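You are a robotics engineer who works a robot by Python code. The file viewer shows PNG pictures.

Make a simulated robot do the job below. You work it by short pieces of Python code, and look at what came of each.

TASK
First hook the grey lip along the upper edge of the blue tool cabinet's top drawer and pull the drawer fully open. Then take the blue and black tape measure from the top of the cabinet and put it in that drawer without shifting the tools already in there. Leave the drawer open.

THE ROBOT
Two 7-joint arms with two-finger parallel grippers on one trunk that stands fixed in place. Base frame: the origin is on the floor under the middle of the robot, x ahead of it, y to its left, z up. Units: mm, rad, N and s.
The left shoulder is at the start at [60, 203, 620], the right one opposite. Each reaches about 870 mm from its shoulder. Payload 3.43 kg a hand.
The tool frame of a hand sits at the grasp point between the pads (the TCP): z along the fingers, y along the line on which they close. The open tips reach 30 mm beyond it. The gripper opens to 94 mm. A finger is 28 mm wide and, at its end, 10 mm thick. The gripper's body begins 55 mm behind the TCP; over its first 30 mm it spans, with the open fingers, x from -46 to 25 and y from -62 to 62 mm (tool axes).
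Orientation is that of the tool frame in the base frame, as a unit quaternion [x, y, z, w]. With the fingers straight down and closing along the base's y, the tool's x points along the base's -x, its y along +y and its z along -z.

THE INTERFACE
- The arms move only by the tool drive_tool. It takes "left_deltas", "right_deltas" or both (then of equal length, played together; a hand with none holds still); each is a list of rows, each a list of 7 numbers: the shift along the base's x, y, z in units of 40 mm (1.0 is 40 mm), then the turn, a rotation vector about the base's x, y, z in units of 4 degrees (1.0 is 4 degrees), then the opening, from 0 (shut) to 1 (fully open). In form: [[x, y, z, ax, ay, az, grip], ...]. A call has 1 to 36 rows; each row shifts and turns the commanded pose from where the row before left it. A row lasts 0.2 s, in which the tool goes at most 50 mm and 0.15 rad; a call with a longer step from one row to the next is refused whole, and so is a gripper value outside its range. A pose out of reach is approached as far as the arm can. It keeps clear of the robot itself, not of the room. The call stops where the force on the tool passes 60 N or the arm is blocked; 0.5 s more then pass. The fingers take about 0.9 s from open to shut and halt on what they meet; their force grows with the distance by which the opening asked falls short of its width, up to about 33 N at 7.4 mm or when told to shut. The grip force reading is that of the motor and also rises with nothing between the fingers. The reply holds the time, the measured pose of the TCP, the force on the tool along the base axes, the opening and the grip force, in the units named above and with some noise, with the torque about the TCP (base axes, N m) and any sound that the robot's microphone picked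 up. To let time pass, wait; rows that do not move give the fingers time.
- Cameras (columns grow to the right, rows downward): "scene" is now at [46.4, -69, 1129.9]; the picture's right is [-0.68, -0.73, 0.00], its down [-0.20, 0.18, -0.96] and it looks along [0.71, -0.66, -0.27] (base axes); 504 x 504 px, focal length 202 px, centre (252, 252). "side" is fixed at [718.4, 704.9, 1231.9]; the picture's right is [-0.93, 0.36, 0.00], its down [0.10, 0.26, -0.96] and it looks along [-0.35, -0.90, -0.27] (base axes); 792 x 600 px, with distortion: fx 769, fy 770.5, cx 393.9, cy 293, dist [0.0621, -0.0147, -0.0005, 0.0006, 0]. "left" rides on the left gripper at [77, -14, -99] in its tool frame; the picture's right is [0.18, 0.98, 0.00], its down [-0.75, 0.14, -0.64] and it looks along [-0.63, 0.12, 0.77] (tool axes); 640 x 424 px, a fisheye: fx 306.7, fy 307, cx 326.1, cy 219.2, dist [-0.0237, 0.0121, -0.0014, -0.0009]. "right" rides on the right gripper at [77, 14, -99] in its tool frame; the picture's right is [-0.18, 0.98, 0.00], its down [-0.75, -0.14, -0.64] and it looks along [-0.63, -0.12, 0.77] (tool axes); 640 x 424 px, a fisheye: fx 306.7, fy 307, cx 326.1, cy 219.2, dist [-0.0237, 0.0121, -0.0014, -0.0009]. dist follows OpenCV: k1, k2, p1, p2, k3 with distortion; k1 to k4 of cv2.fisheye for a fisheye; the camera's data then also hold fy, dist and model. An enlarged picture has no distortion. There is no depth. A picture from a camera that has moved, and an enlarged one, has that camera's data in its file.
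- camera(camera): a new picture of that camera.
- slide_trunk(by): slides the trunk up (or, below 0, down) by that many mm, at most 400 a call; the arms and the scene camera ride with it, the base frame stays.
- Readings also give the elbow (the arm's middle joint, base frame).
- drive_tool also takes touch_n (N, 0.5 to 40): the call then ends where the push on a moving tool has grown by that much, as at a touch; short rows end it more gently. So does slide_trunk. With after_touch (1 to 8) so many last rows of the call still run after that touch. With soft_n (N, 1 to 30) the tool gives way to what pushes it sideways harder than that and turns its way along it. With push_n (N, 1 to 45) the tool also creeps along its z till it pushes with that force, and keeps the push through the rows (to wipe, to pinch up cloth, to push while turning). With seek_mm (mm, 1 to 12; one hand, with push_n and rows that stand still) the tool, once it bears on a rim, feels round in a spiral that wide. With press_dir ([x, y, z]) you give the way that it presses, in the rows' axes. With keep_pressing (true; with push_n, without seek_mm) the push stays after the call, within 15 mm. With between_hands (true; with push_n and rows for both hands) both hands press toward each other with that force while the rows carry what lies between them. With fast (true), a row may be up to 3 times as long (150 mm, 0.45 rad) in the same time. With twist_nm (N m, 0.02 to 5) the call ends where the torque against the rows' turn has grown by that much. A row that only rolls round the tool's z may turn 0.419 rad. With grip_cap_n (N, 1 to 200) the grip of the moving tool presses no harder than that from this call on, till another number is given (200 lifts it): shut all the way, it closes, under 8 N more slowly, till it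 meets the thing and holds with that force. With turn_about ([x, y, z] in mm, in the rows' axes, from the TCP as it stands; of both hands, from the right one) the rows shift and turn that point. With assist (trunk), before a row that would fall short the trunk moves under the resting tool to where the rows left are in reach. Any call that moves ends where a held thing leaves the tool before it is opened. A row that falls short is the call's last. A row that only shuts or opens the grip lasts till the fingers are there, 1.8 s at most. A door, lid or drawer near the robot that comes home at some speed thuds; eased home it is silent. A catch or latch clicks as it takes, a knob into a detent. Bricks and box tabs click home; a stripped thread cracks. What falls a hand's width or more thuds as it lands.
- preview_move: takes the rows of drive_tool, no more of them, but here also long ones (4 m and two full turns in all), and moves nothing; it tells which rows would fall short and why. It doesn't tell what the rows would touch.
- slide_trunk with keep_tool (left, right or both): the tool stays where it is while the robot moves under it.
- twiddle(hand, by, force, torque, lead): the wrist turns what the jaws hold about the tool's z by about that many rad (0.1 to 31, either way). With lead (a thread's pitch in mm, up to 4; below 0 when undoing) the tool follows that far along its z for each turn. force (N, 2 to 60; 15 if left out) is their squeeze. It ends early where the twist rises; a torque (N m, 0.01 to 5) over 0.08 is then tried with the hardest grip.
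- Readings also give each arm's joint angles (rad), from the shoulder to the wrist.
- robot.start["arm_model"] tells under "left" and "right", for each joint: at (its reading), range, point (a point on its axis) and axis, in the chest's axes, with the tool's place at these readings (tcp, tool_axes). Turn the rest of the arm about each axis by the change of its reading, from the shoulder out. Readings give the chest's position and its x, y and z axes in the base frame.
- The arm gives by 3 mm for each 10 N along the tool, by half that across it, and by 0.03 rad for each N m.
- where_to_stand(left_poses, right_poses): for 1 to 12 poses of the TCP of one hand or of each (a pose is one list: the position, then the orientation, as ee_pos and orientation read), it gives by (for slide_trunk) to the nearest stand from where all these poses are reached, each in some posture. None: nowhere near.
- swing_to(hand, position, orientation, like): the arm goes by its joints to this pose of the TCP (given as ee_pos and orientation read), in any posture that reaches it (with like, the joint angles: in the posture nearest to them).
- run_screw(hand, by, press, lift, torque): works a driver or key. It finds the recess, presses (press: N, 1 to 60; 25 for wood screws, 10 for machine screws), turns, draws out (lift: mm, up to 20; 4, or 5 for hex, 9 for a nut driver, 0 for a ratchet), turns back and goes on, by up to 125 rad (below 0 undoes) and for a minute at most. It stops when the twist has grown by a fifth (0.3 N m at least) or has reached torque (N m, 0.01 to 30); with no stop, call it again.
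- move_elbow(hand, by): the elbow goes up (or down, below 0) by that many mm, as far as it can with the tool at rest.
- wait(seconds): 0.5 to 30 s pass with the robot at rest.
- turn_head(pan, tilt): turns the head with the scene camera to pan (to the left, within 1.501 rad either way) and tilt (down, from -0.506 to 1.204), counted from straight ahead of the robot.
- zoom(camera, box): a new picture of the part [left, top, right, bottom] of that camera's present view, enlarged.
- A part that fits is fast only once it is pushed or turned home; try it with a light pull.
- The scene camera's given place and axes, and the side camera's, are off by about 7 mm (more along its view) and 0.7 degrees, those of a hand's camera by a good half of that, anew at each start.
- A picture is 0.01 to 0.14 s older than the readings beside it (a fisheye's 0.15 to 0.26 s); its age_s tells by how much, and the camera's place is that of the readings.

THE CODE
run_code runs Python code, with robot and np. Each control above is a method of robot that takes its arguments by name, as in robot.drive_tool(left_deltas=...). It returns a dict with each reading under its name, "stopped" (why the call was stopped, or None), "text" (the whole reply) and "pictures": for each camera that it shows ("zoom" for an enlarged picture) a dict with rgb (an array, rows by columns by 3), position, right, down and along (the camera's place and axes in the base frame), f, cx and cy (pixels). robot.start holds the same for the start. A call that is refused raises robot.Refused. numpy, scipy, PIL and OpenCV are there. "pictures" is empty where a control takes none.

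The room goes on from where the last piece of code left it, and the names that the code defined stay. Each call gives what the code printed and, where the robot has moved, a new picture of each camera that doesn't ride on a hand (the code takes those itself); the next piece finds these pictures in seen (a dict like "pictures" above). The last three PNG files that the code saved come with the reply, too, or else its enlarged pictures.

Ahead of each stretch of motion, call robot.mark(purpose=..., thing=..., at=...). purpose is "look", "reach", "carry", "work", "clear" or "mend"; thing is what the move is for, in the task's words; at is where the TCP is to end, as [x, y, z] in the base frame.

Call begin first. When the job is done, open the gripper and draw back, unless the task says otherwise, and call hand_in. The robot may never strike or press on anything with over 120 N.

Request:
begin()

```text
The code runs in /workdir/runs/start0.
time: 0.0
left_ee_pos: [423.7, 203.8, 855.9]
left_orientation: [0.0, 1.0, 0.0, 0.0]
left_force: [0.4, -0.2, 0.5]
left_ft_torque: [0.04, -0.05, -0.02]
left_width: 94.0
left_grasp_force: 0.2
left_joint angles: [-0.377, 0.143, 0.023, 1.283, -0.337, 1.841, 0.33]
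left_elbow: [138.8, 289.0, 946.5]
right_ee_pos: [424.2, -203.1, 857.3]
right_orientation: [0.001, 1.0, 0.0, -0.001]
right_force: [-0.8, -0.4, -0.7]
right_ft_torque: [0.0, 0.0, -0.03]
right_width: 94.3
right_grasp_force: 0.2
right_joint angles: [-0.154, 0.148, 0.291, 1.281, -0.374, 1.855, 0.367]
right_elbow: [142.1, -296.5, 941.9]
trunk travel left (down, up): [-175.0, 75.0]
chest position: [0.8, -0.8, 618.4]
chest axes: [[1.0, 0.0, -0.0019], [0.0, 1.0, 0.0], [0.0019, 0.0, 1.0]]
head pan, tilt: [-0.747, 0.269]
at 0 s; pictures: scene, side
```

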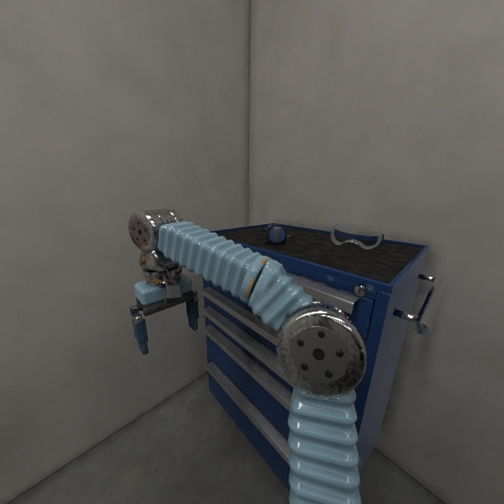

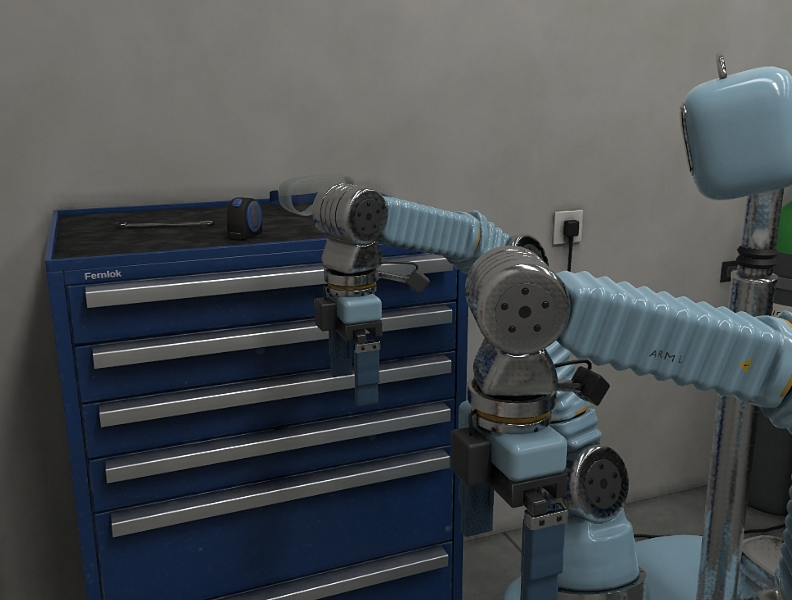

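```python
import numpy as np, cv2
from PIL import Image
np.set_printoptions(precision=3, suppress=True, linewidth=160)
s=robot.start
print(s.keys())
for k,p in s['pictures'].items():
    print(k,{a:(b if a!='rgb' else b.shape) for a,b in p.items()})
print(s['arm_model'])
print(s['text'])
z1=robot.zoom(camera='side',box=[30,170,330,370])
z2=robot.zoom(camera='scene',box=[190,190,450,380])
for z in (z1,z2):
    print({a:(b if a!='rgb' else b.shape) for a,b in z['pictures']['zoom'].items()})
```

```text
dict_keys(['stopped', 'text', 'time', 'left_ee_pos', 'left_orientation', 'left_force', 'left_ft_torque', 'left_width', 'left_grasp_force', 'left_joint angles', 'left_elbow', 'right_ee_pos', 'right_orientation', 'right_force', 'right_ft_torque', 'right_width', 'right_grasp_force', 'right_joint angles', 'right_elbow', 'trunk travel left (down, up)', 'chest position', 'chest axes', 'head pan, tilt', 'pictures', 'arm_model'])
scene {'position': array([  46.4,  -69. , 1129.9]), 'right': array([-0.68 , -0.733,  0.001]), 'down': array([-0.197,  0.181, -0.964]), 'along': array([ 0.706, -0.655, -0.268]), 'f': 202.4, 'cx': 252.0, 'cy': 252.0, 'age_s': 0.091, 'rgb': (504, 504, 3)}
right {'position': array([ 348.7, -189.8,  955.9]), 'right': array([0.186, 0.983, 0.   ]), 'down': array([ 0.753, -0.143,  0.642]), 'along': array([ 0.631, -0.119, -0.766]), 'f': 306.7, 'cx': 326.1, 'cy': 219.2, 'fy': 307.0, 'dist': array([-0.024,  0.012, -0.001, -0.001]), 'model': 'fisheye', 'age_s': 0.208, 'rgb': (424, 640, 3)}
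left {'position': array([346.3, 189.9, 955.9]), 'right': array([-0.183,  0.983,  0.   ]), 'down': array([0.754, 0.141, 0.641]), 'along': array([ 0.63 ,  0.118, -0.767]), 'f': 306.7, 'cx': 326.1, 'cy': 219.2, 'fy': 307.0, 'dist': array([-0.024,  0.012, -0.001, -0.001]), 'model': 'fisheye', 'age_s': 0.192, 'rgb': (424, 640, 3)}
side {'position': array([ 718.4,  704.9, 1231.9]), 'right': array([-0.931,  0.365,  0.   ]), 'down': array([ 0.1  ,  0.256, -0.962]), 'along': array([-0.351, -0.895, -0.274]), 'f': 769.0, 'cx': 393.9, 'cy': 293.0, 'fy': 770.5, 'dist': array([ 0.062, -0.015, -0.001,  0.001,  0.   ]), 'model': 'radial', 'age_s': 0.109, 'rgb': (600, 792, 3)}
{'left': {'at': [-0.37786, 0.14329, 0.02251, 1.28264, -0.33772, 1.84115, 0.32987], 'range': [[-2.25147, 2.25147], [-1.46608, 2.05949], [-2.56563, 2.56563], [0.03491, 2.56563], [-2.86234, 2.86234], [-2.00713, 2.00713], [-3.00197, 3.00197]], 'point': [[59.1, 147.3, -150.9], [58.8, 202.8, 1.2], [72.3, 232.7, 98.8], [137.0, 287.3, 326.6], [224.5, 270.1, 387.1], [420.7, 202.9, 445.1], [420.9, 202.9, 375.1]], 'axis': [[-0.0018, 0.3429, 0.9394], [0.3695, 0.8731, -0.318], [-0.1308, -0.29, -0.9481], [0.3902, 0.864, -0.3181], [-0.911, 0.3121, -0.2696], [0.3239, 0.9461, 0.0009], [-0.0028, 0.0, 1.0]], 'slides': [False, False, False, False, False, False, False], 'tcp': [421.3, 202.9, 240.1], 'tool_axes': [[-1.0, 0.0, -0.0028], [0.0, 1.0, 0.0], [0.0028, 0.0, -1.0]]}, 'right': {'at': [-0.15324, 0.14853, 0.29217, 1.28055, -0.37263, 1.85528, 0.36582], 'range': [[-2.25147, 2.25147], [-1.46608, 2.05949], [-2.56563, 2.56563], [0.03491, 2.56563], [-2.86234, 2.86234], [-2.00713, 2.00713], [-3.00197, 3.00197]], 'point': [[59.1, -147.3, -150.9], [58.8, -202.8, 1.2], [73.7, -235.5, 97.7], [141.0, -295.4, 323.4], [227.5, -276.6, 384.7], [420.6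, -202.9, 445.7], [420.8, -202.9, 375.7]], 'axis': [[0.0018, 0.3429, -0.9394], [-0.1532, 0.9284, 0.3386], [0.1445, -0.3179, 0.9371], [-0.4283, 0.8336, 0.3488], [0.8961, 0.3418, 0.2833], [-0.3563, 0.9344, -0.0004], [0.0027, 0.0006, -1.0]], 'slides': [False, False, False, False, False, False, False], 'tcp': [421.1, -202.8, 240.7], 'tool_axes': [[-1.0, 0.0014, -0.0027], [0.0014, 1.0, 0.0006], [0.0027, 0.0006, -1.0]]}}
time: 0.0
left_ee_pos: [423.7, 203.8, 855.9]
left_orientation: [0.0, 1.0, 0.0, 0.0]
left_force: [0.4, -0.2, 0.5]
left_ft_torque: [0.04, -0.05, -0.02]
left_width: 94.0
left_grasp_force: 0.2
left_joint angles: [-0.377, 0.143, 0.023, 1.283, -0.337, 1.841, 0.33]
left_elbow: [138.8, 289.0, 946.5]
right_ee_pos: [424.2, -203.1, 857.3]
right_orientation: [0.001, 1.0, 0.0, -0.001]
right_force: [-0.8, -0.4, -0.7]
right_ft_torque: [0.0, 0.0, -0.03]
right_width: 94.3
right_grasp_force: 0.2
right_joint angles: [-0.154, 0.148, 0.291, 1.281, -0.374, 1.855, 0.367]
right_elbow: [142.1, -296.5, 941.9]
trunk travel left (down, up): [-175.0, 75.0]
chest position: [0.8, -0.8, 618.4]
chest axes: [[1.0, 0.0, -0.0019], [0.0, 1.0, 0.0], [0.0019, 0.0, 1.0]]
head pan, tilt: [-0.747, 0.269]
{'position': array([ 718.4,  704.9, 1231.9]), 'right': array([-0.931,  0.365,  0.   ]), 'down': array([ 0.1  ,  0.256, -0.962]), 'along': array([-0.351, -0.895, -0.274]), 'f': 2059.3, 'cx': 962.7, 'cy': 361.3, 'age_s': 0.109, 'rgb': (600, 792, 3)}
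{'position': array([  46.4,  -69. , 1129.9]), 'right': array([-0.68 , -0.733,  0.001]), 'down': array([-0.197,  0.181, -0.964]), 'along': array([ 0.706, -0.655, -0.268]), 'f': 392.4, 'cx': 120.2, 'cy': 188.0, 'age_s': 0.091, 'rgb': (504, 504, 3)}
at 0 s; pictures: 002_zoom.png, 003_zoom.png
```

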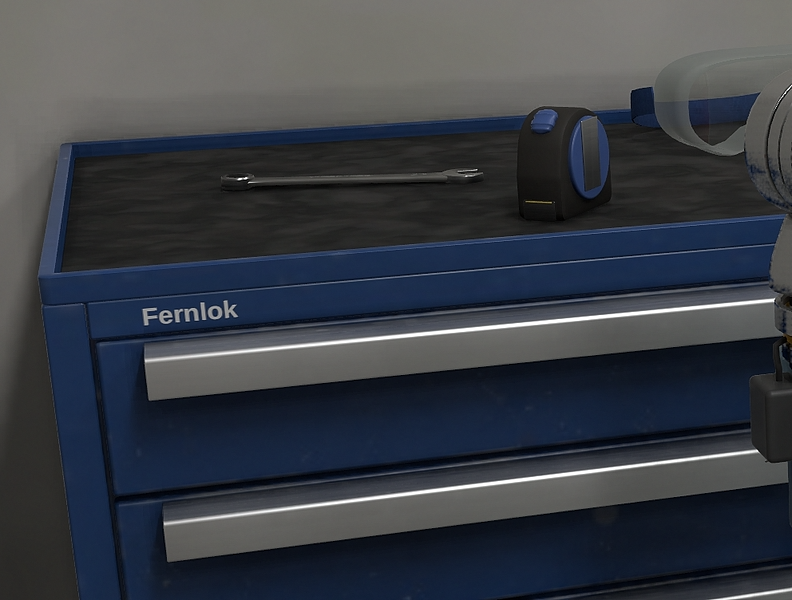

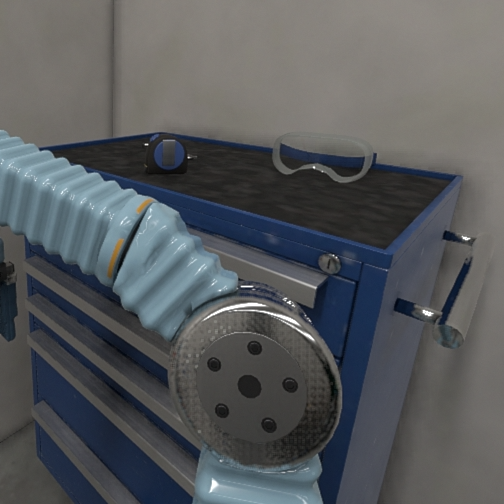

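```python
P={}
def grab(cam):
    r=robot.camera(camera=cam); return r['pictures'][cam]
def zm(cam,box):
    return robot.zoom(camera=cam,box=box)['pictures']['zoom']
def save(p,name,scale=1):
    im=Image.fromarray(np.asarray(p['rgb']).astype(np.uint8))
    if scale!=1: im=im.resize((int(im.width*scale),int(im.height*scale)),Image.LANCZOS)
    im.save(name)
P['r0']=grab('right'); save(P['r0'],'r0.png',1.5)
P['sc_a']=zm('scene',[320,255,410,345]); save(P['sc_a'],'sc_a.png',1.5)
P['si_a']=zm('side',[40,240,180,346]); save(P['si_a'],'si_a.png')
```

```text
at 0 s; pictures: r0.png, sc_a.png, si_a.png
```

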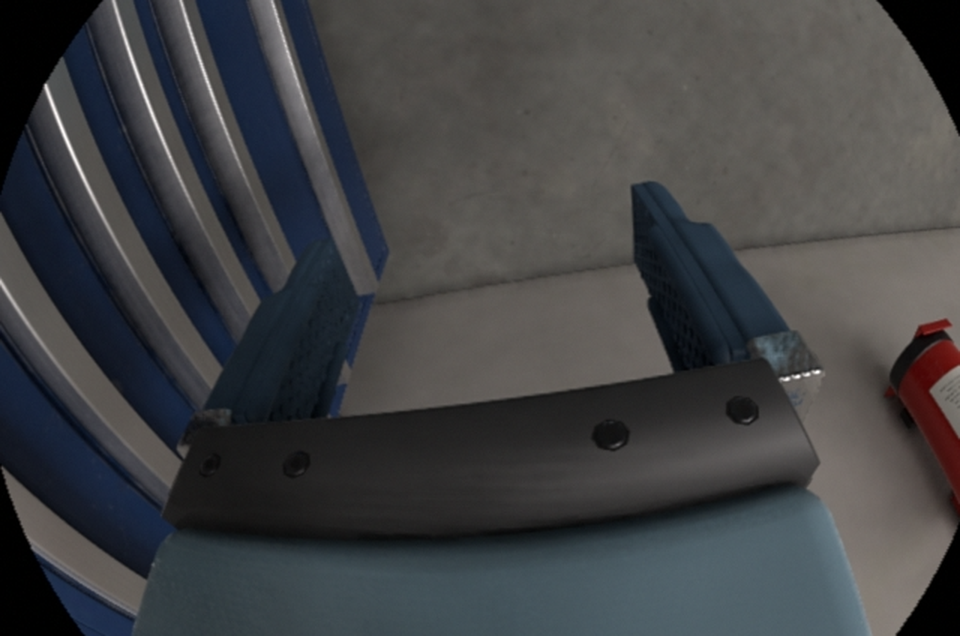

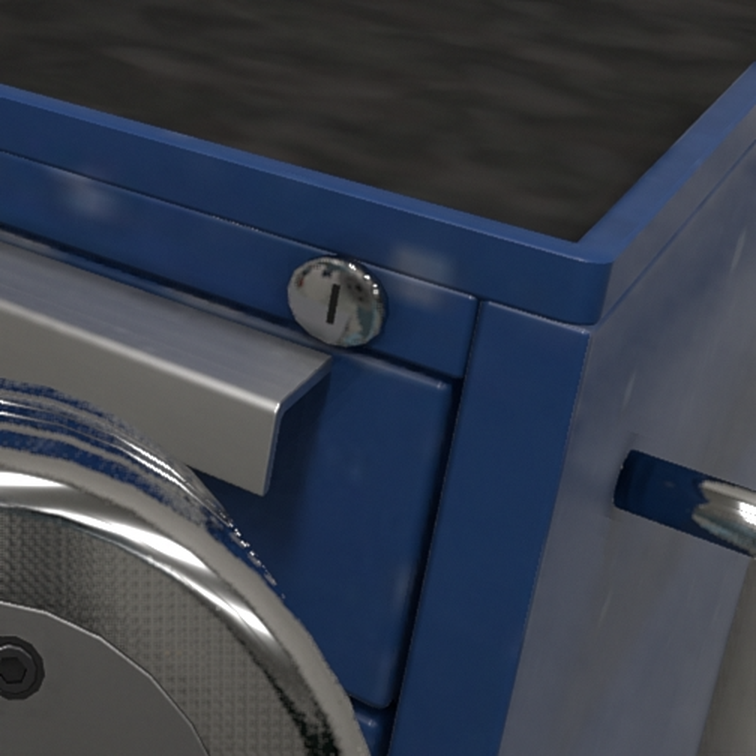

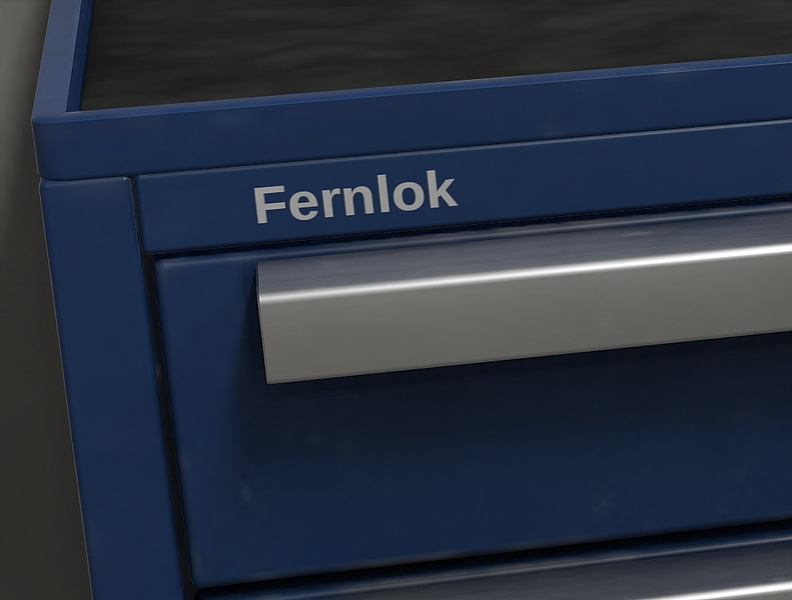

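```python
def axes(p):
    R=np.array([p['right'],p['down'],p['along']],float).T
    U,_,Vt=np.linalg.svd(R); return U@Vt
def ray(p,u,v):
    fy=p.get('fy',p['f']); K=np.array([[p['f'],0,p['cx']],[0,fy,p['cy']],[0,0,1.]])
    pt=np.array([[[u,v]]],float)
    m=p.get('model')
    if m=='fisheye': q=cv2.fisheye.undistortPoints(pt,K,np.array(p['dist'],float))[0,0]
    elif m=='radial': q=cv2.undistortPoints(pt,K,np.array(p['dist'],float))[0,0]
    else: q=[(u-p['cx'])/p['f'],(v-p['cy'])/fy]
    d=axes(p)@np.array([q[0],q[1],1.]); return np.array(p['position'],float),d/np.linalg.norm(d)
def proj(p,X):
    X=np.atleast_2d(np.array(X,float)); c=(X-np.array(p['position']))@axes(p)
    fy=p.get('fy',p['f']); K=np.array([[p['f'],0,p['cx']],[0,fy,p['cy']],[0,0,1.]])
    m=p.get('model')
    if m=='fisheye':
        r=np.hypot(c[:,0],c[:,1]); th=np.arctan2(r,c[:,2]); k=p['dist']
        td=th*(1+k[0]*th**2+k[1]*th**4+k[2]*th**6+k[3]*th**8)
        return np.c_[p['f']*td*c[:,0]/r+p['cx'],fy*td*c[:,1]/r+p['cy']]
    if m=='radial': return cv2.projectPoints(c,np.zeros(3),np.zeros(3),K,np.array(p['dist'],float))[0][:,0]
    return np.c_[p['f']*c[:,0]/c[:,2]+p['cx'],fy*c[:,1]/c[:,2]+p['cy']]
def tri(*rs):
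    A=np.zeros((3,3));b=np.zeros(3)
    for o,d in rs:
        M=np.eye(3)-np.outer(d,d);A+=M;b+=M@o
    X=np.linalg.solve(A,b)
    return X,[round(float(np.linalg.norm(np.cross(X-o,d))),1) for o,d in rs]
def onplane(r,ax,val):
    o,d=r; return o+d*(val-o[ax])/d[ax]
P['si_b']=zm('side',[380,200,512,300]); save(P['si_b'],'si_b.png')
P['sc_b']=zm('scene',[210,205,300,295]); save(P['sc_b'],'sc_b.png',1.5)
P['si_c']=zm('side',[180,170,312,270]); save(P['si_c'],'si_c.png')
P['scene0']=s['pictures']['scene'];P['side0']=s['pictures']['side']
P['z1']=z1['pictures']['zoom'];P['z2']=z2['pictures']['zoom']
```

```text
at 0 s; pictures: si_b.png, sc_b.png, si_c.png
```

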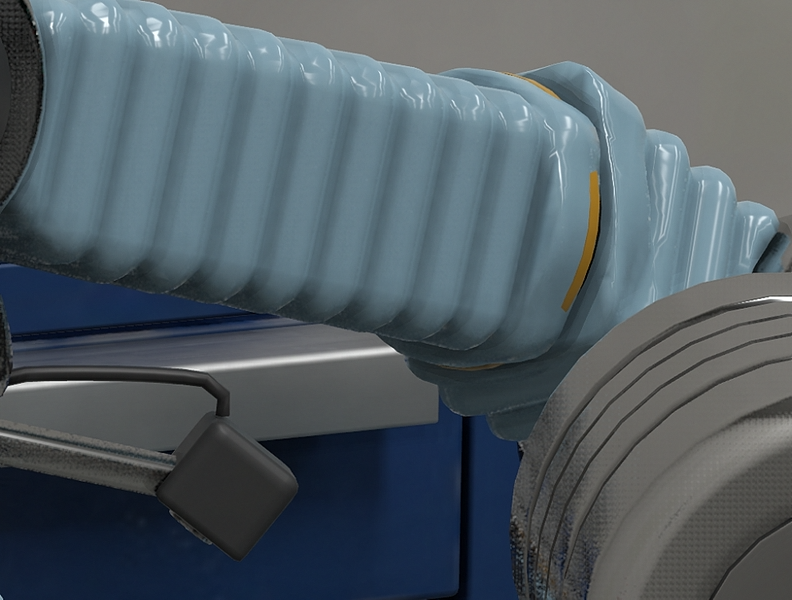

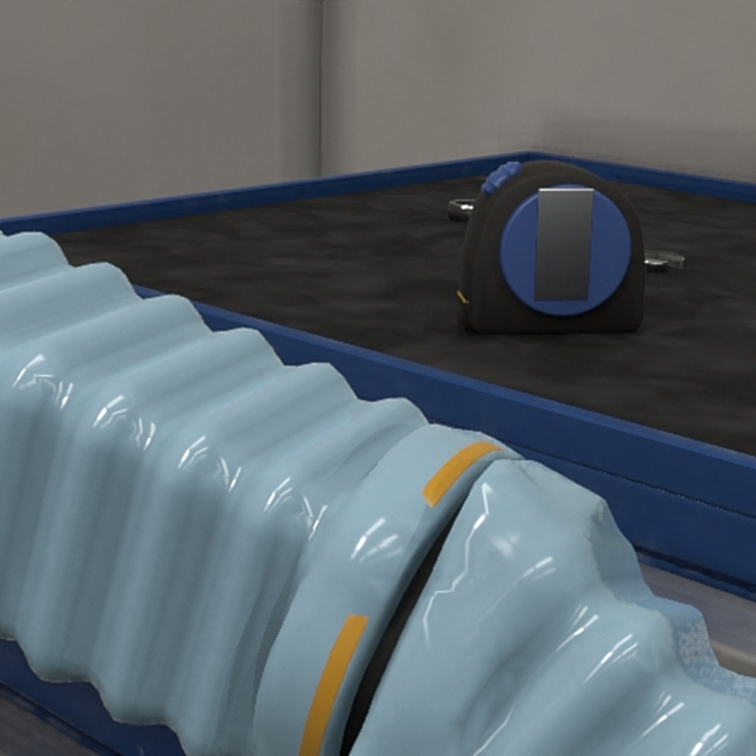

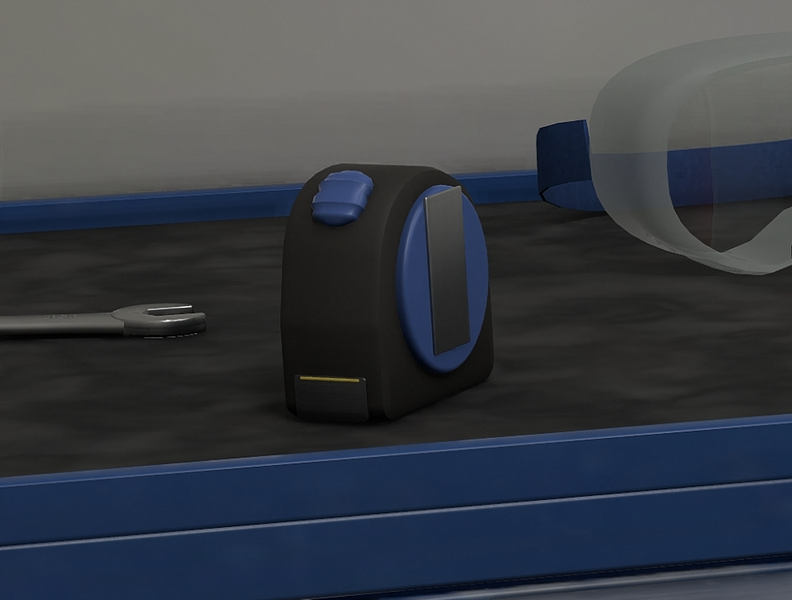

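```python
def R_(n,u,v,sc=1): return ray(P[n],(u+.5)/sc-.5,(v+.5)/sc-.5)
print('lip near bottom',tri(R_('sc_a',263,494,1.5),R_('si_b',438,422)))
print('clip TL',tri(R_('sc_b',539,189,1.5),R_('si_c',426,197)))
print('clip TR',tri(R_('sc_b',593,189,1.5),R_('si_c',460,186)))
print('clip BL',tri(R_('sc_b',534,300,1.5),R_('si_c',435,355)))
print('clip BR',tri(R_('sc_b',588,300,1.5),R_('si_c',470,341)))
print('far back corner',tri(R_('sc_b',530,152,1.5),R_('z1',62,144)))
print('tape BR',tri(R_('sc_b',640,331,1.5),R_('si_c',492,378)))
print('tape BL',tri(R_('sc_b',472,333,1.5),R_('si_c',390,420)))
print('drawer near bottom',tri(R_('sc_a',388,708,1.5),R_('si_b',458,596)))
```

```text
lip near bottom (array([ 165.195, -435.224,  913.273]), [2.3, 2.3])
clip TL (array([ 475.296, -564.109, 1027.918]), [3.4, 3.4])
clip TR (array([ 462.392, -580.855, 1027.678]), [3.3, 3.3])
clip BL (array([ 475.416, -563.317,  984.076]), [3.6, 3.6])
clip BR (array([ 462.073, -580.109,  983.89 ]), [3.5, 3.5])
far back corner (array([ 786.72 , -913.423,  979.188]), [5.9, 5.9])
tape BR (array([ 452.151, -601.168,  969.134]), [4.1, 4.1])
tape BL (array([ 492.086, -546.074,  970.492]), [3.8, 3.8])
drawer near bottom (array([ 141.56 , -469.336,  850.838]), [3.0, 3.0])
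at 0 s; pictures: none, as the robot has not moved
```

```python
zb=915.5
print('lip far bottom side',onplane(R_('si_a',268,383),2,zb), 'near',onplane(R_('si_b',438,422),2,zb))
print('lip mid',onplane(R_('si_a',790,329),2,zb))
print('scene lip bottom',onplane(R_('sc_a',263,494,1.5),2,911),onplane(R_('sc_a',190,470,1.5),2,911))
# top rim from the scene camera
for zt in (979,):
    print('rim scene',[onplane(R_('sc_a',u,v,1.5),2,zt) for u,v in [(605,262),(0,95),(756,105)]])
    print('rim scene z2',[onplane(R_('z2',u,v),2,zt) for u,v in [(388,254),(462,176),(158,133)]])
    print('rim side',[onplane(R_('z1',u,v),2,zt+6) for u,v in [(39,277),(62,144),(780,219)]])
yl=-436;yd=-469
print('scene profile: top front',onplane(R_('sc_a',277,405,1.5),0,165),'bottom',onplane(R_('sc_a',263,494,1.5),0,165),'root',onplane(R_('sc_a',331,356,1.5),0,165))
P['si_d']=zm('side',[60,300,260,452]); save(P['si_d'],'si_d.png')
P['sc_d']=zm('scene',[185,270,305,390]); save(P['sc_d'],'sc_d.png',1.5)
P['sc_e']=zm('scene',[335,280,365,310]); save(P['sc_e'],'sc_e.png',1.5)
```

```text
lip far bottom side [ 738.729 -413.769  915.5  ] near [ 171.709 -419.403  915.5  ]
lip mid [ 613.304 -415.525  915.5  ]
scene lip bottom [ 168.293 -443.391  911.   ] [ 184.091 -441.091  911.   ]
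rim scene [array([ 117.588, -466.761,  979.   ]), array([ 255.214, -469.087,  979.   ]), array([ 117.514, -607.15 ,  979.   ])]
rim scene z2 [array([ 119.911, -464.934,  979.   ]), array([ 122.682, -895.996,  979.   ]), array([ 807.278, -924.564,  979.   ])]
rim side [array([ 784.066, -418.473,  985.   ]), array([ 783.565, -839.625,  985.   ]), array([ 391.551, -417.358,  985.   ])]
scene profile: top front [ 165.    -433.661  938.943] bottom [ 165.    -433.277  916.914] root [ 165.    -464.148  939.801]
at 0 s; pictures: si_d.png, sc_d.png, sc_e.png
```

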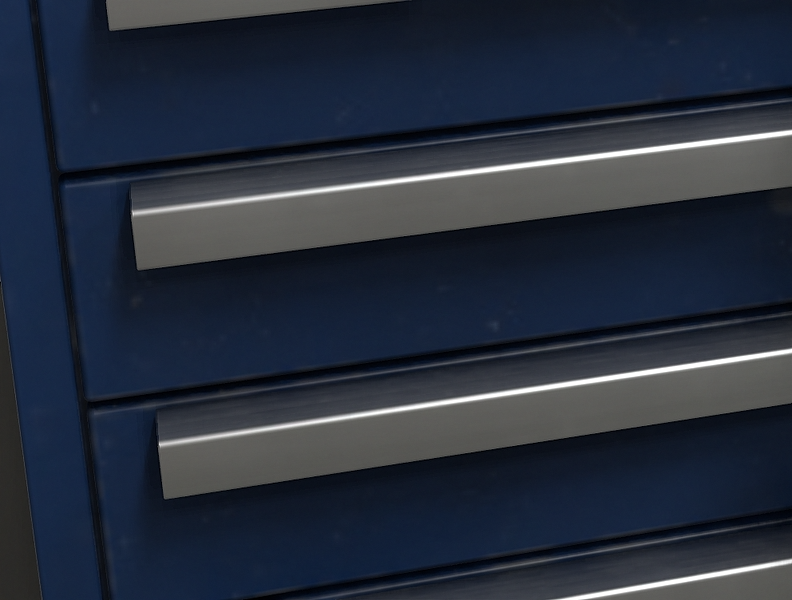

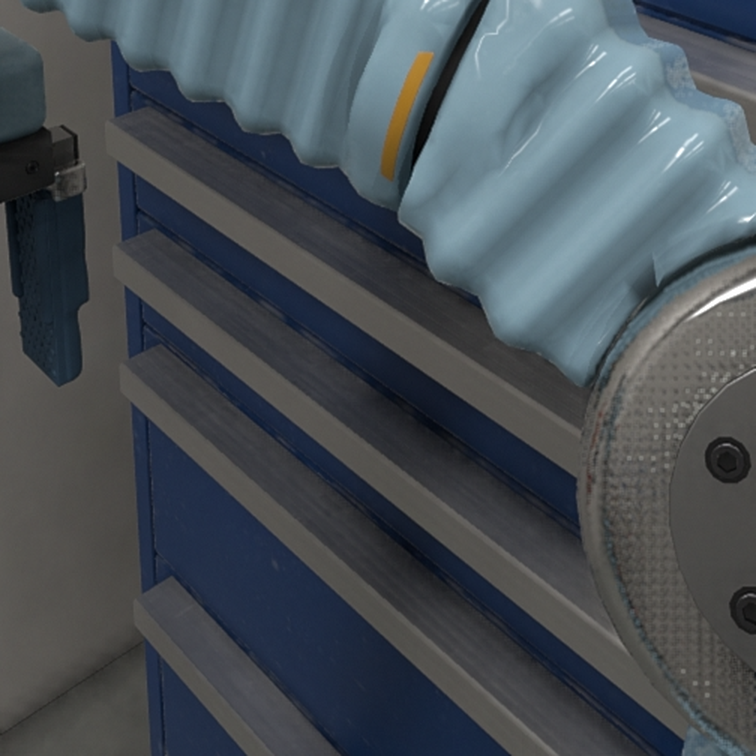

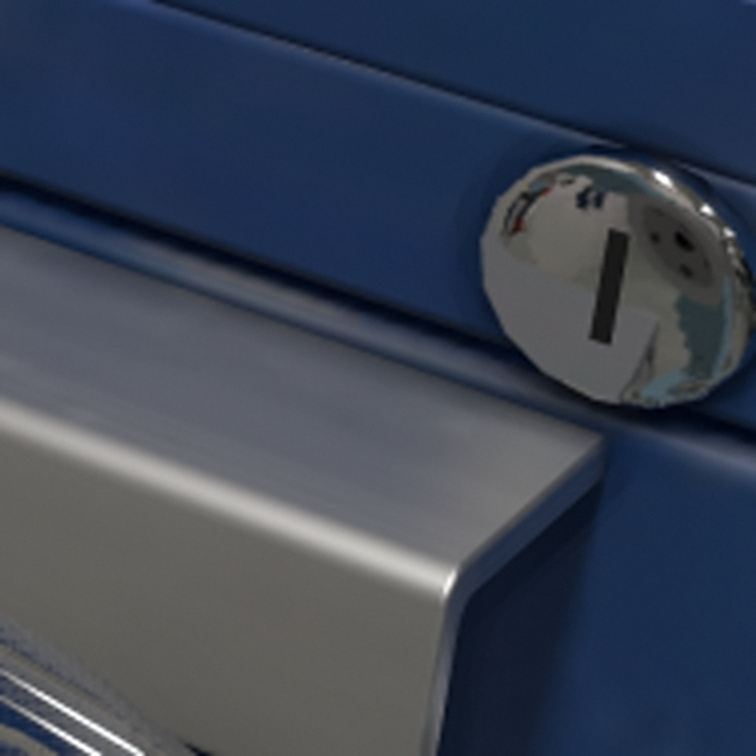

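```python
from scipy.spatial.transform import Rotation as Rot, Slerp
from scipy.optimize import least_squares
AM=s['arm_model']
def fk(h,q,chest=(0.8,-0.8,618.4)):
    m=AM[h]; R=np.eye(3); t=np.zeros(3); pts=[]
    for i in range(7):
        a=np.array(m['axis'][i]);a/=np.linalg.norm(a); p=np.array(m['point'][i])
        pts.append(R@p+t)
        Ri=Rot.from_rotvec(a*(q[i]-m['at'][i])).as_matrix()
        t=t+R@(p-Ri@p); R=R@Ri
    tcp=R@np.array(m['tcp'])+t
    Rt=R@np.array(m['tool_axes']).T
    c=np.array(chest)
    return tcp+c,Rt,np.array(pts)+c
def ik(h,pos,Rt,q0,chest,elbow=None,w=0.05):
    rg=np.array(AM[h]['range'])
    def f(q):
        p,R,pts=fk(h,q,chest)
        e=[p-pos,200*Rot.from_matrix(R@Rt.T).as_rotvec()]
        if elbow is not None: e.append(w*0.1*(pts[3]-elbow))
        e.append(0.05*(q-q0))
        return np.concatenate(e)
    r=least_squares(f,np.clip(q0,rg[:,0]+.031,rg[:,1]-.031),bounds=(rg[:,0]+.03,rg[:,1]-.03))
    return r.x,np.linalg.norm(r.fun[:6])
def frame(z,y):
    z=np.array(z,float);z/=np.linalg.norm(z);y=np.array(y,float);y-=z*(y@z);y/=np.linalg.norm(y)
    return np.c_[np.cross(y,z),y,z]
CH=(0.8,-0.8,693.4)
qr0=np.array(s['right_joint angles']);ql0=np.array(s['left_joint angles'])
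print(fk('right',qr0)[0],fk('right',qr0)[2][3])
u=np.array([0.809,-0.588,0]); l=np.array([0.588,0.809,0])
tape=np.array([485,-583,1000.])
for phi in (15,25,35,45):
    f=np.radians(phi); z=u*np.cos(f)+np.array([0,0,-np.sin(f)])
    for sg in (1,-1):
        Rt=frame(z,sg*l)
        q,e=ik('right',tape,Rt,qr0,CH,elbow=np.array([0,-320,1020]))
        p,R,pts=fk('right',q,CH)
        print(phi,sg,'x axis',Rt[:,0],q,round(e,1),'elbow',pts[3].round(),'wrist',pts[5].round())
th=np.radians(55)
RL=Rot.from_rotvec([-(np.pi/2+th),0,0]).as_matrix()@np.diag([-1,1,-1.])
print(RL)
for y in (-394,-200,0):
  for el in ([250,100,1000],[250,300,700],[250,100,400]):
    q,e=ik('left',np.array([420,y,931.]),RL,np.array([-0.8,0.8,0,1.2,1.5,1,0]),CH,elbow=np.array(el))
    p,R,pts=fk('left',q,CH);print(y,q,round(e,1),pts[3].round(),pts[5].round())
```

```text
[ 421.913 -203.986  859.115] [ 141.625 -296.218  941.839]
15 1 x axis [-0.209  0.152 -0.966] [ 0.034 -0.159 -0.332  1.575 -1.061  0.361  0.712] 0.0 elbow [  38. -332. 1014.] wrist [ 325. -467. 1053.]
15 -1 x axis [ 0.209 -0.152  0.966] [ 0.01  -0.161 -0.351  1.576 -1.072  0.364 -2.423] 0.0 elbow [  38. -333. 1014.] wrist [ 325. -467. 1053.]
25 1 x axis [-0.342  0.248 -0.906] [-0.098 -0.108 -0.439  1.412 -0.727  0.6    0.383] 0.0 elbow [  56. -337. 1013.] wrist [ 335. -474. 1087.]
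25 -1 x axis [ 0.342 -0.248  0.906] [-0.128 -0.11  -0.464  1.412 -0.736  0.603 -2.753] 0.0 elbow [  56. -338. 1013.] wrist [ 335. -474. 1087.]
35 1 x axis [-0.464  0.337 -0.819] [-0.199 -0.016 -0.574  1.211 -0.507  0.851  0.195] 0.0 elbow [  88. -335. 1013.] wrist [ 349. -484. 1118.]
35 -1 x axis [ 0.464 -0.337  0.819] [-0.295 -0.017 -0.666  1.212 -0.512  0.852 -2.943] 0.0 elbow [  87. -335. 1012.] wrist [ 349. -484. 1118.]
45 1 x axis [-0.572  0.416 -0.707] [ 0.664  0.114  0.351  0.954 -0.507  1.161  0.142] 0.0 elbow [ 124. -352.  999.] wrist [ 368. -498. 1145.]
45 -1 x axis [ 0.572 -0.416  0.707] [ 0.868  0.126  0.609  0.955 -0.572  1.176 -2.972] 0.0 elbow [ 122. -359.  997.] wrist [ 368. -498. 1145.]
[[-1.     0.     0.   ]
 [ 0.    -0.819 -0.574]
 [ 0.    -0.574  0.819]]
-394 [-0.865  1.22   0.109  1.087  2.538  1.439 -1.147] 0.0 [274. -11. 862.] [ 420. -276.  763.]
-394 [-0.412  1.608  1.297  1.086  1.584  0.872 -1.47 ] 0.0 [359.  35. 732.] [ 420. -276.  763.]
-394 [-0.464  2.029  2.08   1.086  0.545  0.466 -1.113] 0.0 [328.  -4. 626.] [ 420. -276.  763.]
-200 [-0.819  0.79  -0.186  1.816  2.528  1.862 -1.055] 0.0 [248.  96. 964.] [420. -82. 763.]
-200 [ 0.162  1.441  1.36   1.816  1.716  0.847 -1.648] 0.0 [402. 233. 723.] [420. -82. 763.]
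-200 [ 0.13   2.029  1.892  1.816  1.023  0.221 -1.403] 0.0 [375. 159. 560.] [420. -82. 763.]
0 [-0.307  0.461 -0.035  2.159  2.128  1.977 -1.015] 0.0 [236. 250. 987.] [420. 118. 763.]
0 [ 0.747  1.377  1.559  2.159  1.524  0.744 -1.322] 0.0 [332. 414. 688.] [420. 118. 763.]
0 [ 0.606  2.029  2.011  2.159 -0.062  0.148 -0.024] 0.0 [337. 298. 513.] [420. 118. 763.]
at 0 s; pictures: none, as the robot has not moved
```

```python
def Rq(q): return Rot.from_quat(q).as_matrix()
def ease(n):
    t=np.linspace(0,1,n+1); return 0.5*t+0.5*(t*t*(3-2*t))
def rows_from(poses,grips):
    out=[]
    for i in range(1,len(poses)):
        dp=(poses[i][0]-poses[i-1][0])/40
        dr=np.degrees(Rot.from_matrix(poses[i][1]@poses[i-1][1].T).as_rotvec())/4
        g=grips if np.isscalar(grips) else grips[i-1]
        out.append([float(v) for v in (*dp,*dr,g)])
    return out
def line(p0,R0,p1,R1,n,via=None,ez=True):
    p0=np.array(p0,float);p1=np.array(p1,float)
    rv=Rot.from_matrix(R1@R0.T).as_rotvec(); out=[]
    for t in (ease(n) if ez else np.linspace(0,1,n+1)):
        p=p0+(p1-p0)*t if via is None else (1-t)**2*p0+2*t*(1-t)*np.array(via,float)+t*t*p1
        out.append((p,Rot.from_rotvec(rv*t).as_matrix()@R0))
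    return out
R0=np.diag([-1,1,-1.])
pl=line(s['left_ee_pos'],R0,[420,-330,880],RL,26)
r=robot.preview_move(left_deltas=rows_from(pl,1.0)); print(r)
P['l0']=grab('left'); save(P['l0'],'l0.png',1.3)
P['hand']=zm('side',[400,340,660,600]); 
im=np.array(P['hand']['rgb']).astype(np.uint8).copy()
tcp=np.array(s['left_ee_pos'])
for X in ([0,0,0],[0,0,-55],[-46,62,-55],[25,62,-55],[-46,-62,-55],[77,-14,-99],[0,0,-205],[-60,0,-70],[-60,0,-120]):
    uv=proj(P['hand'],tcp+R0@np.array(X))[0]; cv2.circle(im,(int(uv[0]),int(uv[1])),3,(255,0,0),-1); cv2.putText(im,str(X),(int(uv[0])+3,int(uv[1])),0,0.35,(255,255,0))
Image.fromarray(im).save('hand.png')
```

```text
{'stopped': None, 'text': 'every row is in reach', 'every row is in reach': '', 'pictures': {}}
at 0 s; pictures: scene, side, l0.png, hand.png
```

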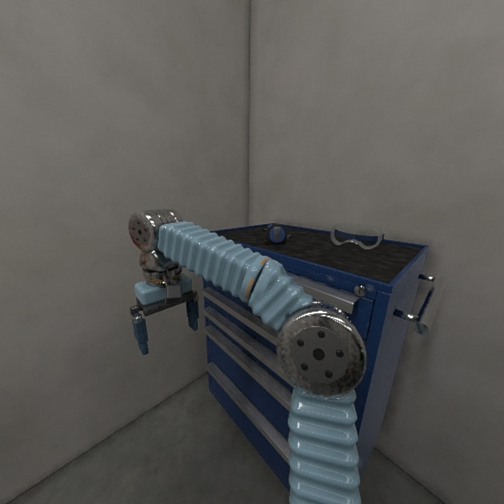

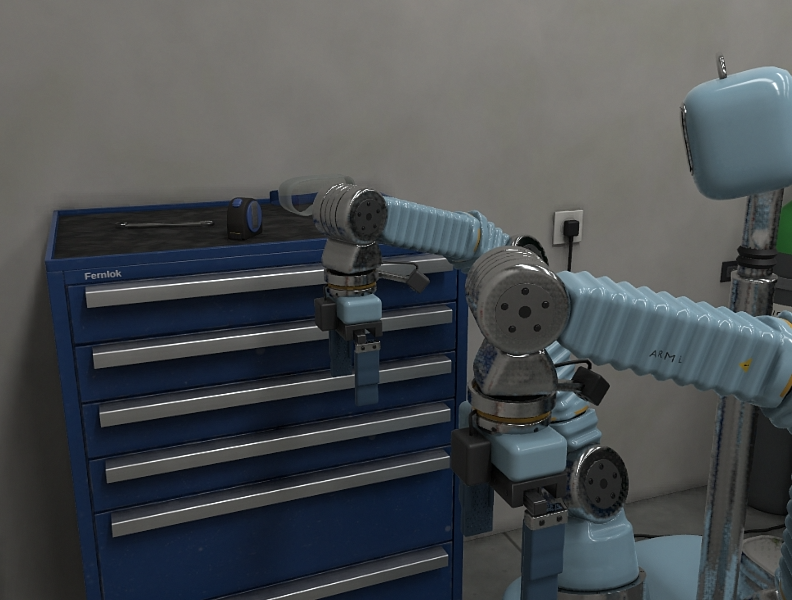

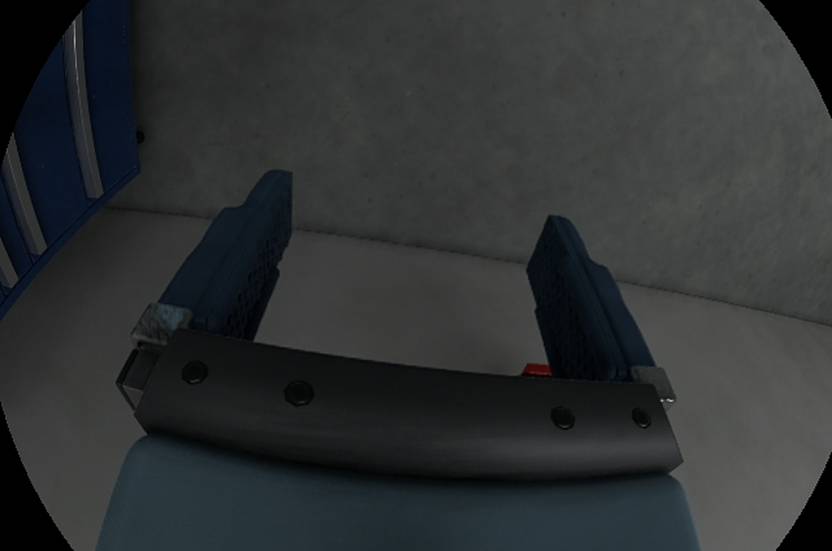

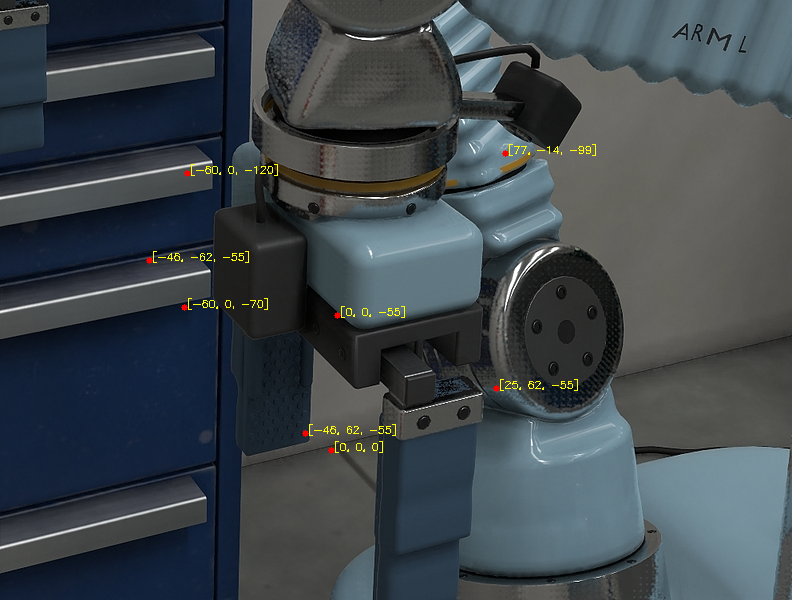

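```python
def boxd(p,lo,hi):
    return np.linalg.norm(np.maximum(np.maximum(np.array(lo)-p,p-np.array(hi)),0),axis=-1)
CAB=([117,-915,100],[790,-464,980]); LIPS=([163,-466,400],[740,-432,940]); 
def DRW(t): return ([140,-466,849],[765,-432+t,942])
def bodypts(h,q,ch):
    p,R,pts=fk(h,q,ch); out=[]
    for a,b,r in ((pts[1],pts[3],48),(pts[3],pts[4],48),(pts[4],pts[5],42)):
        for t in np.linspace(0,1,9): out.append((*(a+(b-a)*t),r))
    out.append((*pts[3],58))
    sy=14 if h=='right' else -14
    for X in ((0,0,-205,48),(0,0,-160,40),(0,0,-125,40),(-30,0,-80,25),(0,45,-75,25),(0,-45,-75,25),(86,sy,-110,18),(0,52,15,18),(0,-52,15,18)):
        out.append((*(p+R@np.array(X[:3])),X[3]))
    return np.array(out)
def clr(h,q,ch,box,sl=slice(None)):
    b=bodypts(h,q,ch)[sl]; d=boxd(b[:,:3],*box)-b[:,3]; return round(float(d.min())),int(d.argmin())
phi=38;f=np.radians(phi); zt=u*np.cos(f)+np.array([0,0,-np.sin(f)]); RR=frame(zt,l)
grasp=np.array([469,-572,1013.])
hover=grasp-u*85+np.array([0,0,45.])
for name,pos in (('grasp',grasp),('hover',hover)):
  for el in ([0,-280,1060],[0,-320,1020],[0,-380,980]):
    q,e=ik('right',pos,RR,qr0,CH,elbow=np.array(el))
    print(name,pos,q,round(e,1),fk('right',q,CH)[2][3].round(),'cab',clr('right',q,CH,CAB,slice(0,28)),'drawer',clr('right',q,CH,DRW(420)))
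qh,e=ik('right',hover,RR,qr0,CH,elbow=np.array([0,-320,1020]))
for t in np.linspace(0,1,9):
    q=qr0+(qh-qr0)*t;p,R,pts=fk('right',q,CH);print(p.round(),pts[3].round(),clr('right',q,CH,CAB),clr('right',q,CH,LIPS))
```

```text
grasp [ 469. -572. 1013.] [ 1.379 -0.052  0.949  1.164 -0.385  0.947  0.119] 0.0 [  89. -319. 1018.] cab (87, 15) drawer (10, 6)
grasp [ 469. -572. 1013.] [-0.369 -0.037 -0.687  1.163 -0.538  0.98   0.2  ] 0.0 [  82. -337. 1012.] cab (72, 14) drawer (16, 6)
grasp [ 469. -572. 1013.] [-1.256 -0.212 -1.264  1.163 -0.924  1.117  0.376] 0.0 [  73. -384.  988.] cab (25, 13) drawer (21, 7)
hover [ 400.235 -522.02  1058.   ] [ 0.682 -0.236  0.313  1.253 -0.392  1.07   0.136] 0.0 [  30. -285. 1029.] cab (132, 16) drawer (47, 4)
hover [ 400.235 -522.02  1058.   ] [ 0.065 -0.219 -0.087  1.253 -0.652  1.144  0.28 ] 0.0 [  20. -322. 1016.] cab (105, 16) drawer (52, 4)
hover [ 400.235 -522.02  1058.   ] [-0.765 -0.296 -0.572  1.253 -1.017  1.318  0.447] 0.0 [  22. -379.  990.] cab (57, 15) drawer (52, 4)
[ 422. -204.  934.] [ 142. -296. 1017.] (114, 27) (99, 27)
[ 436. -237.  943.] [ 128. -303. 1018.] (108, 27) (97, 27)
[ 446. -273.  954.] [ 113. -309. 1019.] (102, 27) (89, 36)
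[ 452. -312.  967.] [  98. -313. 1020.] (82, 36) (51, 36)
[ 453. -353.  983.] [  83. -317. 1020.] (41, 36) (22, 36)
[ 449. -396. 1000.] [  67. -320. 1019.] (1, 36) (29, 36)
[ 439. -439. 1018.] [  52. -322. 1019.] (8, 36) (52, 36)
[ 423. -481. 1038.] [  36. -322. 1018.] (29, 36) (70, 35)
[ 400. -522. 1058.] [  20. -322. 1016.] (51, 35) (93, 35)
at 0 s; pictures: none, as the robot has not moved
```

```python
def show(r):
    print(r['text'])
def pose(r,h): return np.array(r[h+'_ee_pos'],float),Rq(r[h+'_orientation'])
phi=36;f=np.radians(phi); zt=u*np.cos(f)+np.array([0,0,-np.sin(f)]); RR=frame(zt,l)
hover=grasp-u*85+np.array([0,0,50.])
pre=np.array([430,-347,857.])
robot.mark(purpose='reach',thing="grey lip of the top drawer",at=pre.tolist())
r=robot.slide_trunk(by=74); show(r)
pL,RLc=pose(r,'left'); pR,RRc=pose(r,'right')
N=26
pl=line(pL,RLc,pre,RL,N,via=[430,-130,850])
pr=line(pR,RRc,hover,RR,N,via=[415,-300,1090])
dl=rows_from(pl,1.0); dr=rows_from(pr,1.0)
pv=robot.preview_move(left_deltas=dl,right_deltas=dr); print(pv['text'])
q=np.array(r['right_joint angles'])
for p,R in pr[::3]+[pr[-1]]:
    q,e=ik('right',p,R,q,CH); print(p.round(),q,fk('right',q,CH)[2][3].round(),clr('right',q,CH,CAB),clr('right',q,CH,LIPS))
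if pv['text'].startswith('every row is in reach'):
    r=robot.drive_tool(left_deltas=dl,right_deltas=dr); show(r)
    P['l1']=grab('left');save(P['l1'],'l1.png',1.5)
    P['r1']=grab('right');save(P['r1'],'r1.png',1.5)
```

```text
time: 1.5
left_ee_pos: [424.0, 201.8, 929.8]
left_orientation: [0.0, 1.0, 0.0, 0.0]
left_force: [-0.1, 0.0, -0.3]
left_ft_torque: [0.01, -0.02, 0.0]
left_width: 94.0
left_grasp_force: 0.0
left_joint angles: [-0.37, 0.143, 0.033, 1.281, -0.339, 1.843, 0.332]
left_elbow: [139.7, 288.4, 1018.3]
right_ee_pos: [423.8, -202.8, 931.3]
right_orientation: [0.001, 1.0, 0.0, -0.001]
right_force: [-0.4, 0.8, 0.4]
right_ft_torque: [0.01, -0.01, -0.02]
right_width: 94.3
right_grasp_force: 0.1
right_joint angles: [-0.148, 0.148, 0.297, 1.281, -0.374, 1.857, 0.367]
right_elbow: [142.5, -297.5, 1011.3]
trunk travel left (down, up): [-249.0, 1.0]
chest position: [1.5, -0.4, 693.5]
chest axes: [[1.0, 0.0, -0.002], [0.0, 1.0, 0.0], [0.002, 0.0, 1.0]]
head pan, tilt: [-0.747, 0.269]
every row is in reach
[ 424. -203.  931.] [-0.148  0.155  0.297  1.283 -0.373  1.852  0.368] [ 144. -296. 1016.] (114, 27) (99, 27)
[ 422. -218.  954.] [-0.155  0.129  0.295  1.233 -0.422  1.867  0.376] [ 135. -297. 1018.] (113, 27) (100, 27)
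[ 420. -243.  983.] [-0.157  0.095  0.291  1.171 -0.492  1.873  0.377] [ 124. -300. 1020.] (111, 27) (101, 27)
[ 418. -275. 1012.] [-0.149  0.052  0.279  1.118 -0.572  1.852  0.365] [ 110. -304. 1021.] (108, 27) (103, 36)
[ 415. -316. 1037.] [-0.122 -0.002  0.253  1.093 -0.642  1.786  0.345] [  92. -309. 1022.] (88, 36) (90, 36)
[ 411. -363. 1054.] [-0.081 -0.067  0.202  1.105 -0.684  1.67   0.323] [  71. -314. 1021.] (64, 36) (89, 36)
[ 408. -412. 1064.] [-0.036 -0.133  0.126  1.147 -0.698  1.515  0.308] [  49. -318. 1020.] (58, 36) (98, 36)
[ 404. -460. 1067.] [ 0.002 -0.187  0.036  1.201 -0.695  1.346  0.3  ] [  31. -320. 1018.] (61, 36) (97, 35)
[ 402. -501. 1065.] [ 0.031 -0.221 -0.049  1.248 -0.685  1.193  0.298] [  19. -322. 1016.] (57, 35) (97, 35)
[ 400. -522. 1063.] [ 0.044 -0.233 -0.094  1.27  -0.678  1.114  0.297] [  15. -322. 1016.] (56, 35) (98, 35)
time: 7.9
left_ee_pos: [429.9, -345.1, 858.2]
left_orientation: [0.001, -0.3, 0.954, 0.002]
left_force: [0.9, -0.1, 0.1]
left_ft_torque: [0.05, -0.01, 0.01]
left_width: 94.0
left_grasp_force: 0.0
left_joint angles: [-0.476, 1.309, 0.599, 1.325, 2.087, 1.417, -1.422]
left_elbow: [352.1, 61.3, 807.1]
right_ee_pos: [400.7, -520.8, 1064.1]
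right_orientation: [0.275, 0.847, -0.142, 0.433]
right_force: [0.3, -0.4, -0.2]
right_ft_torque: [-0.01, 0.0, 0.0]
right_width: 94.3
right_grasp_force: 0.1
right_joint angles: [0.058, -0.239, -0.075, 1.267, -0.679, 1.119, 0.297]
right_elbow: [12.4, -323.1, 1013.5]
left joints allow a turn about the tool's z of: [1.92, -4.538]
right joints allow a turn about the tool's z of: [2.793, -3.316]
trunk travel left (down, up): [-249.0, 1.0]
chest position: [1.1, -2.7, 693.0]
chest axes: [[1.0, 0.0, -0.002], [0.0, 1.0, 0.002], [0.002, -0.002, 1.0]]
head pan, tilt: [-0.747, 0.269]
at 8 s; pictures: scene, side, l1.png, r1.png
```

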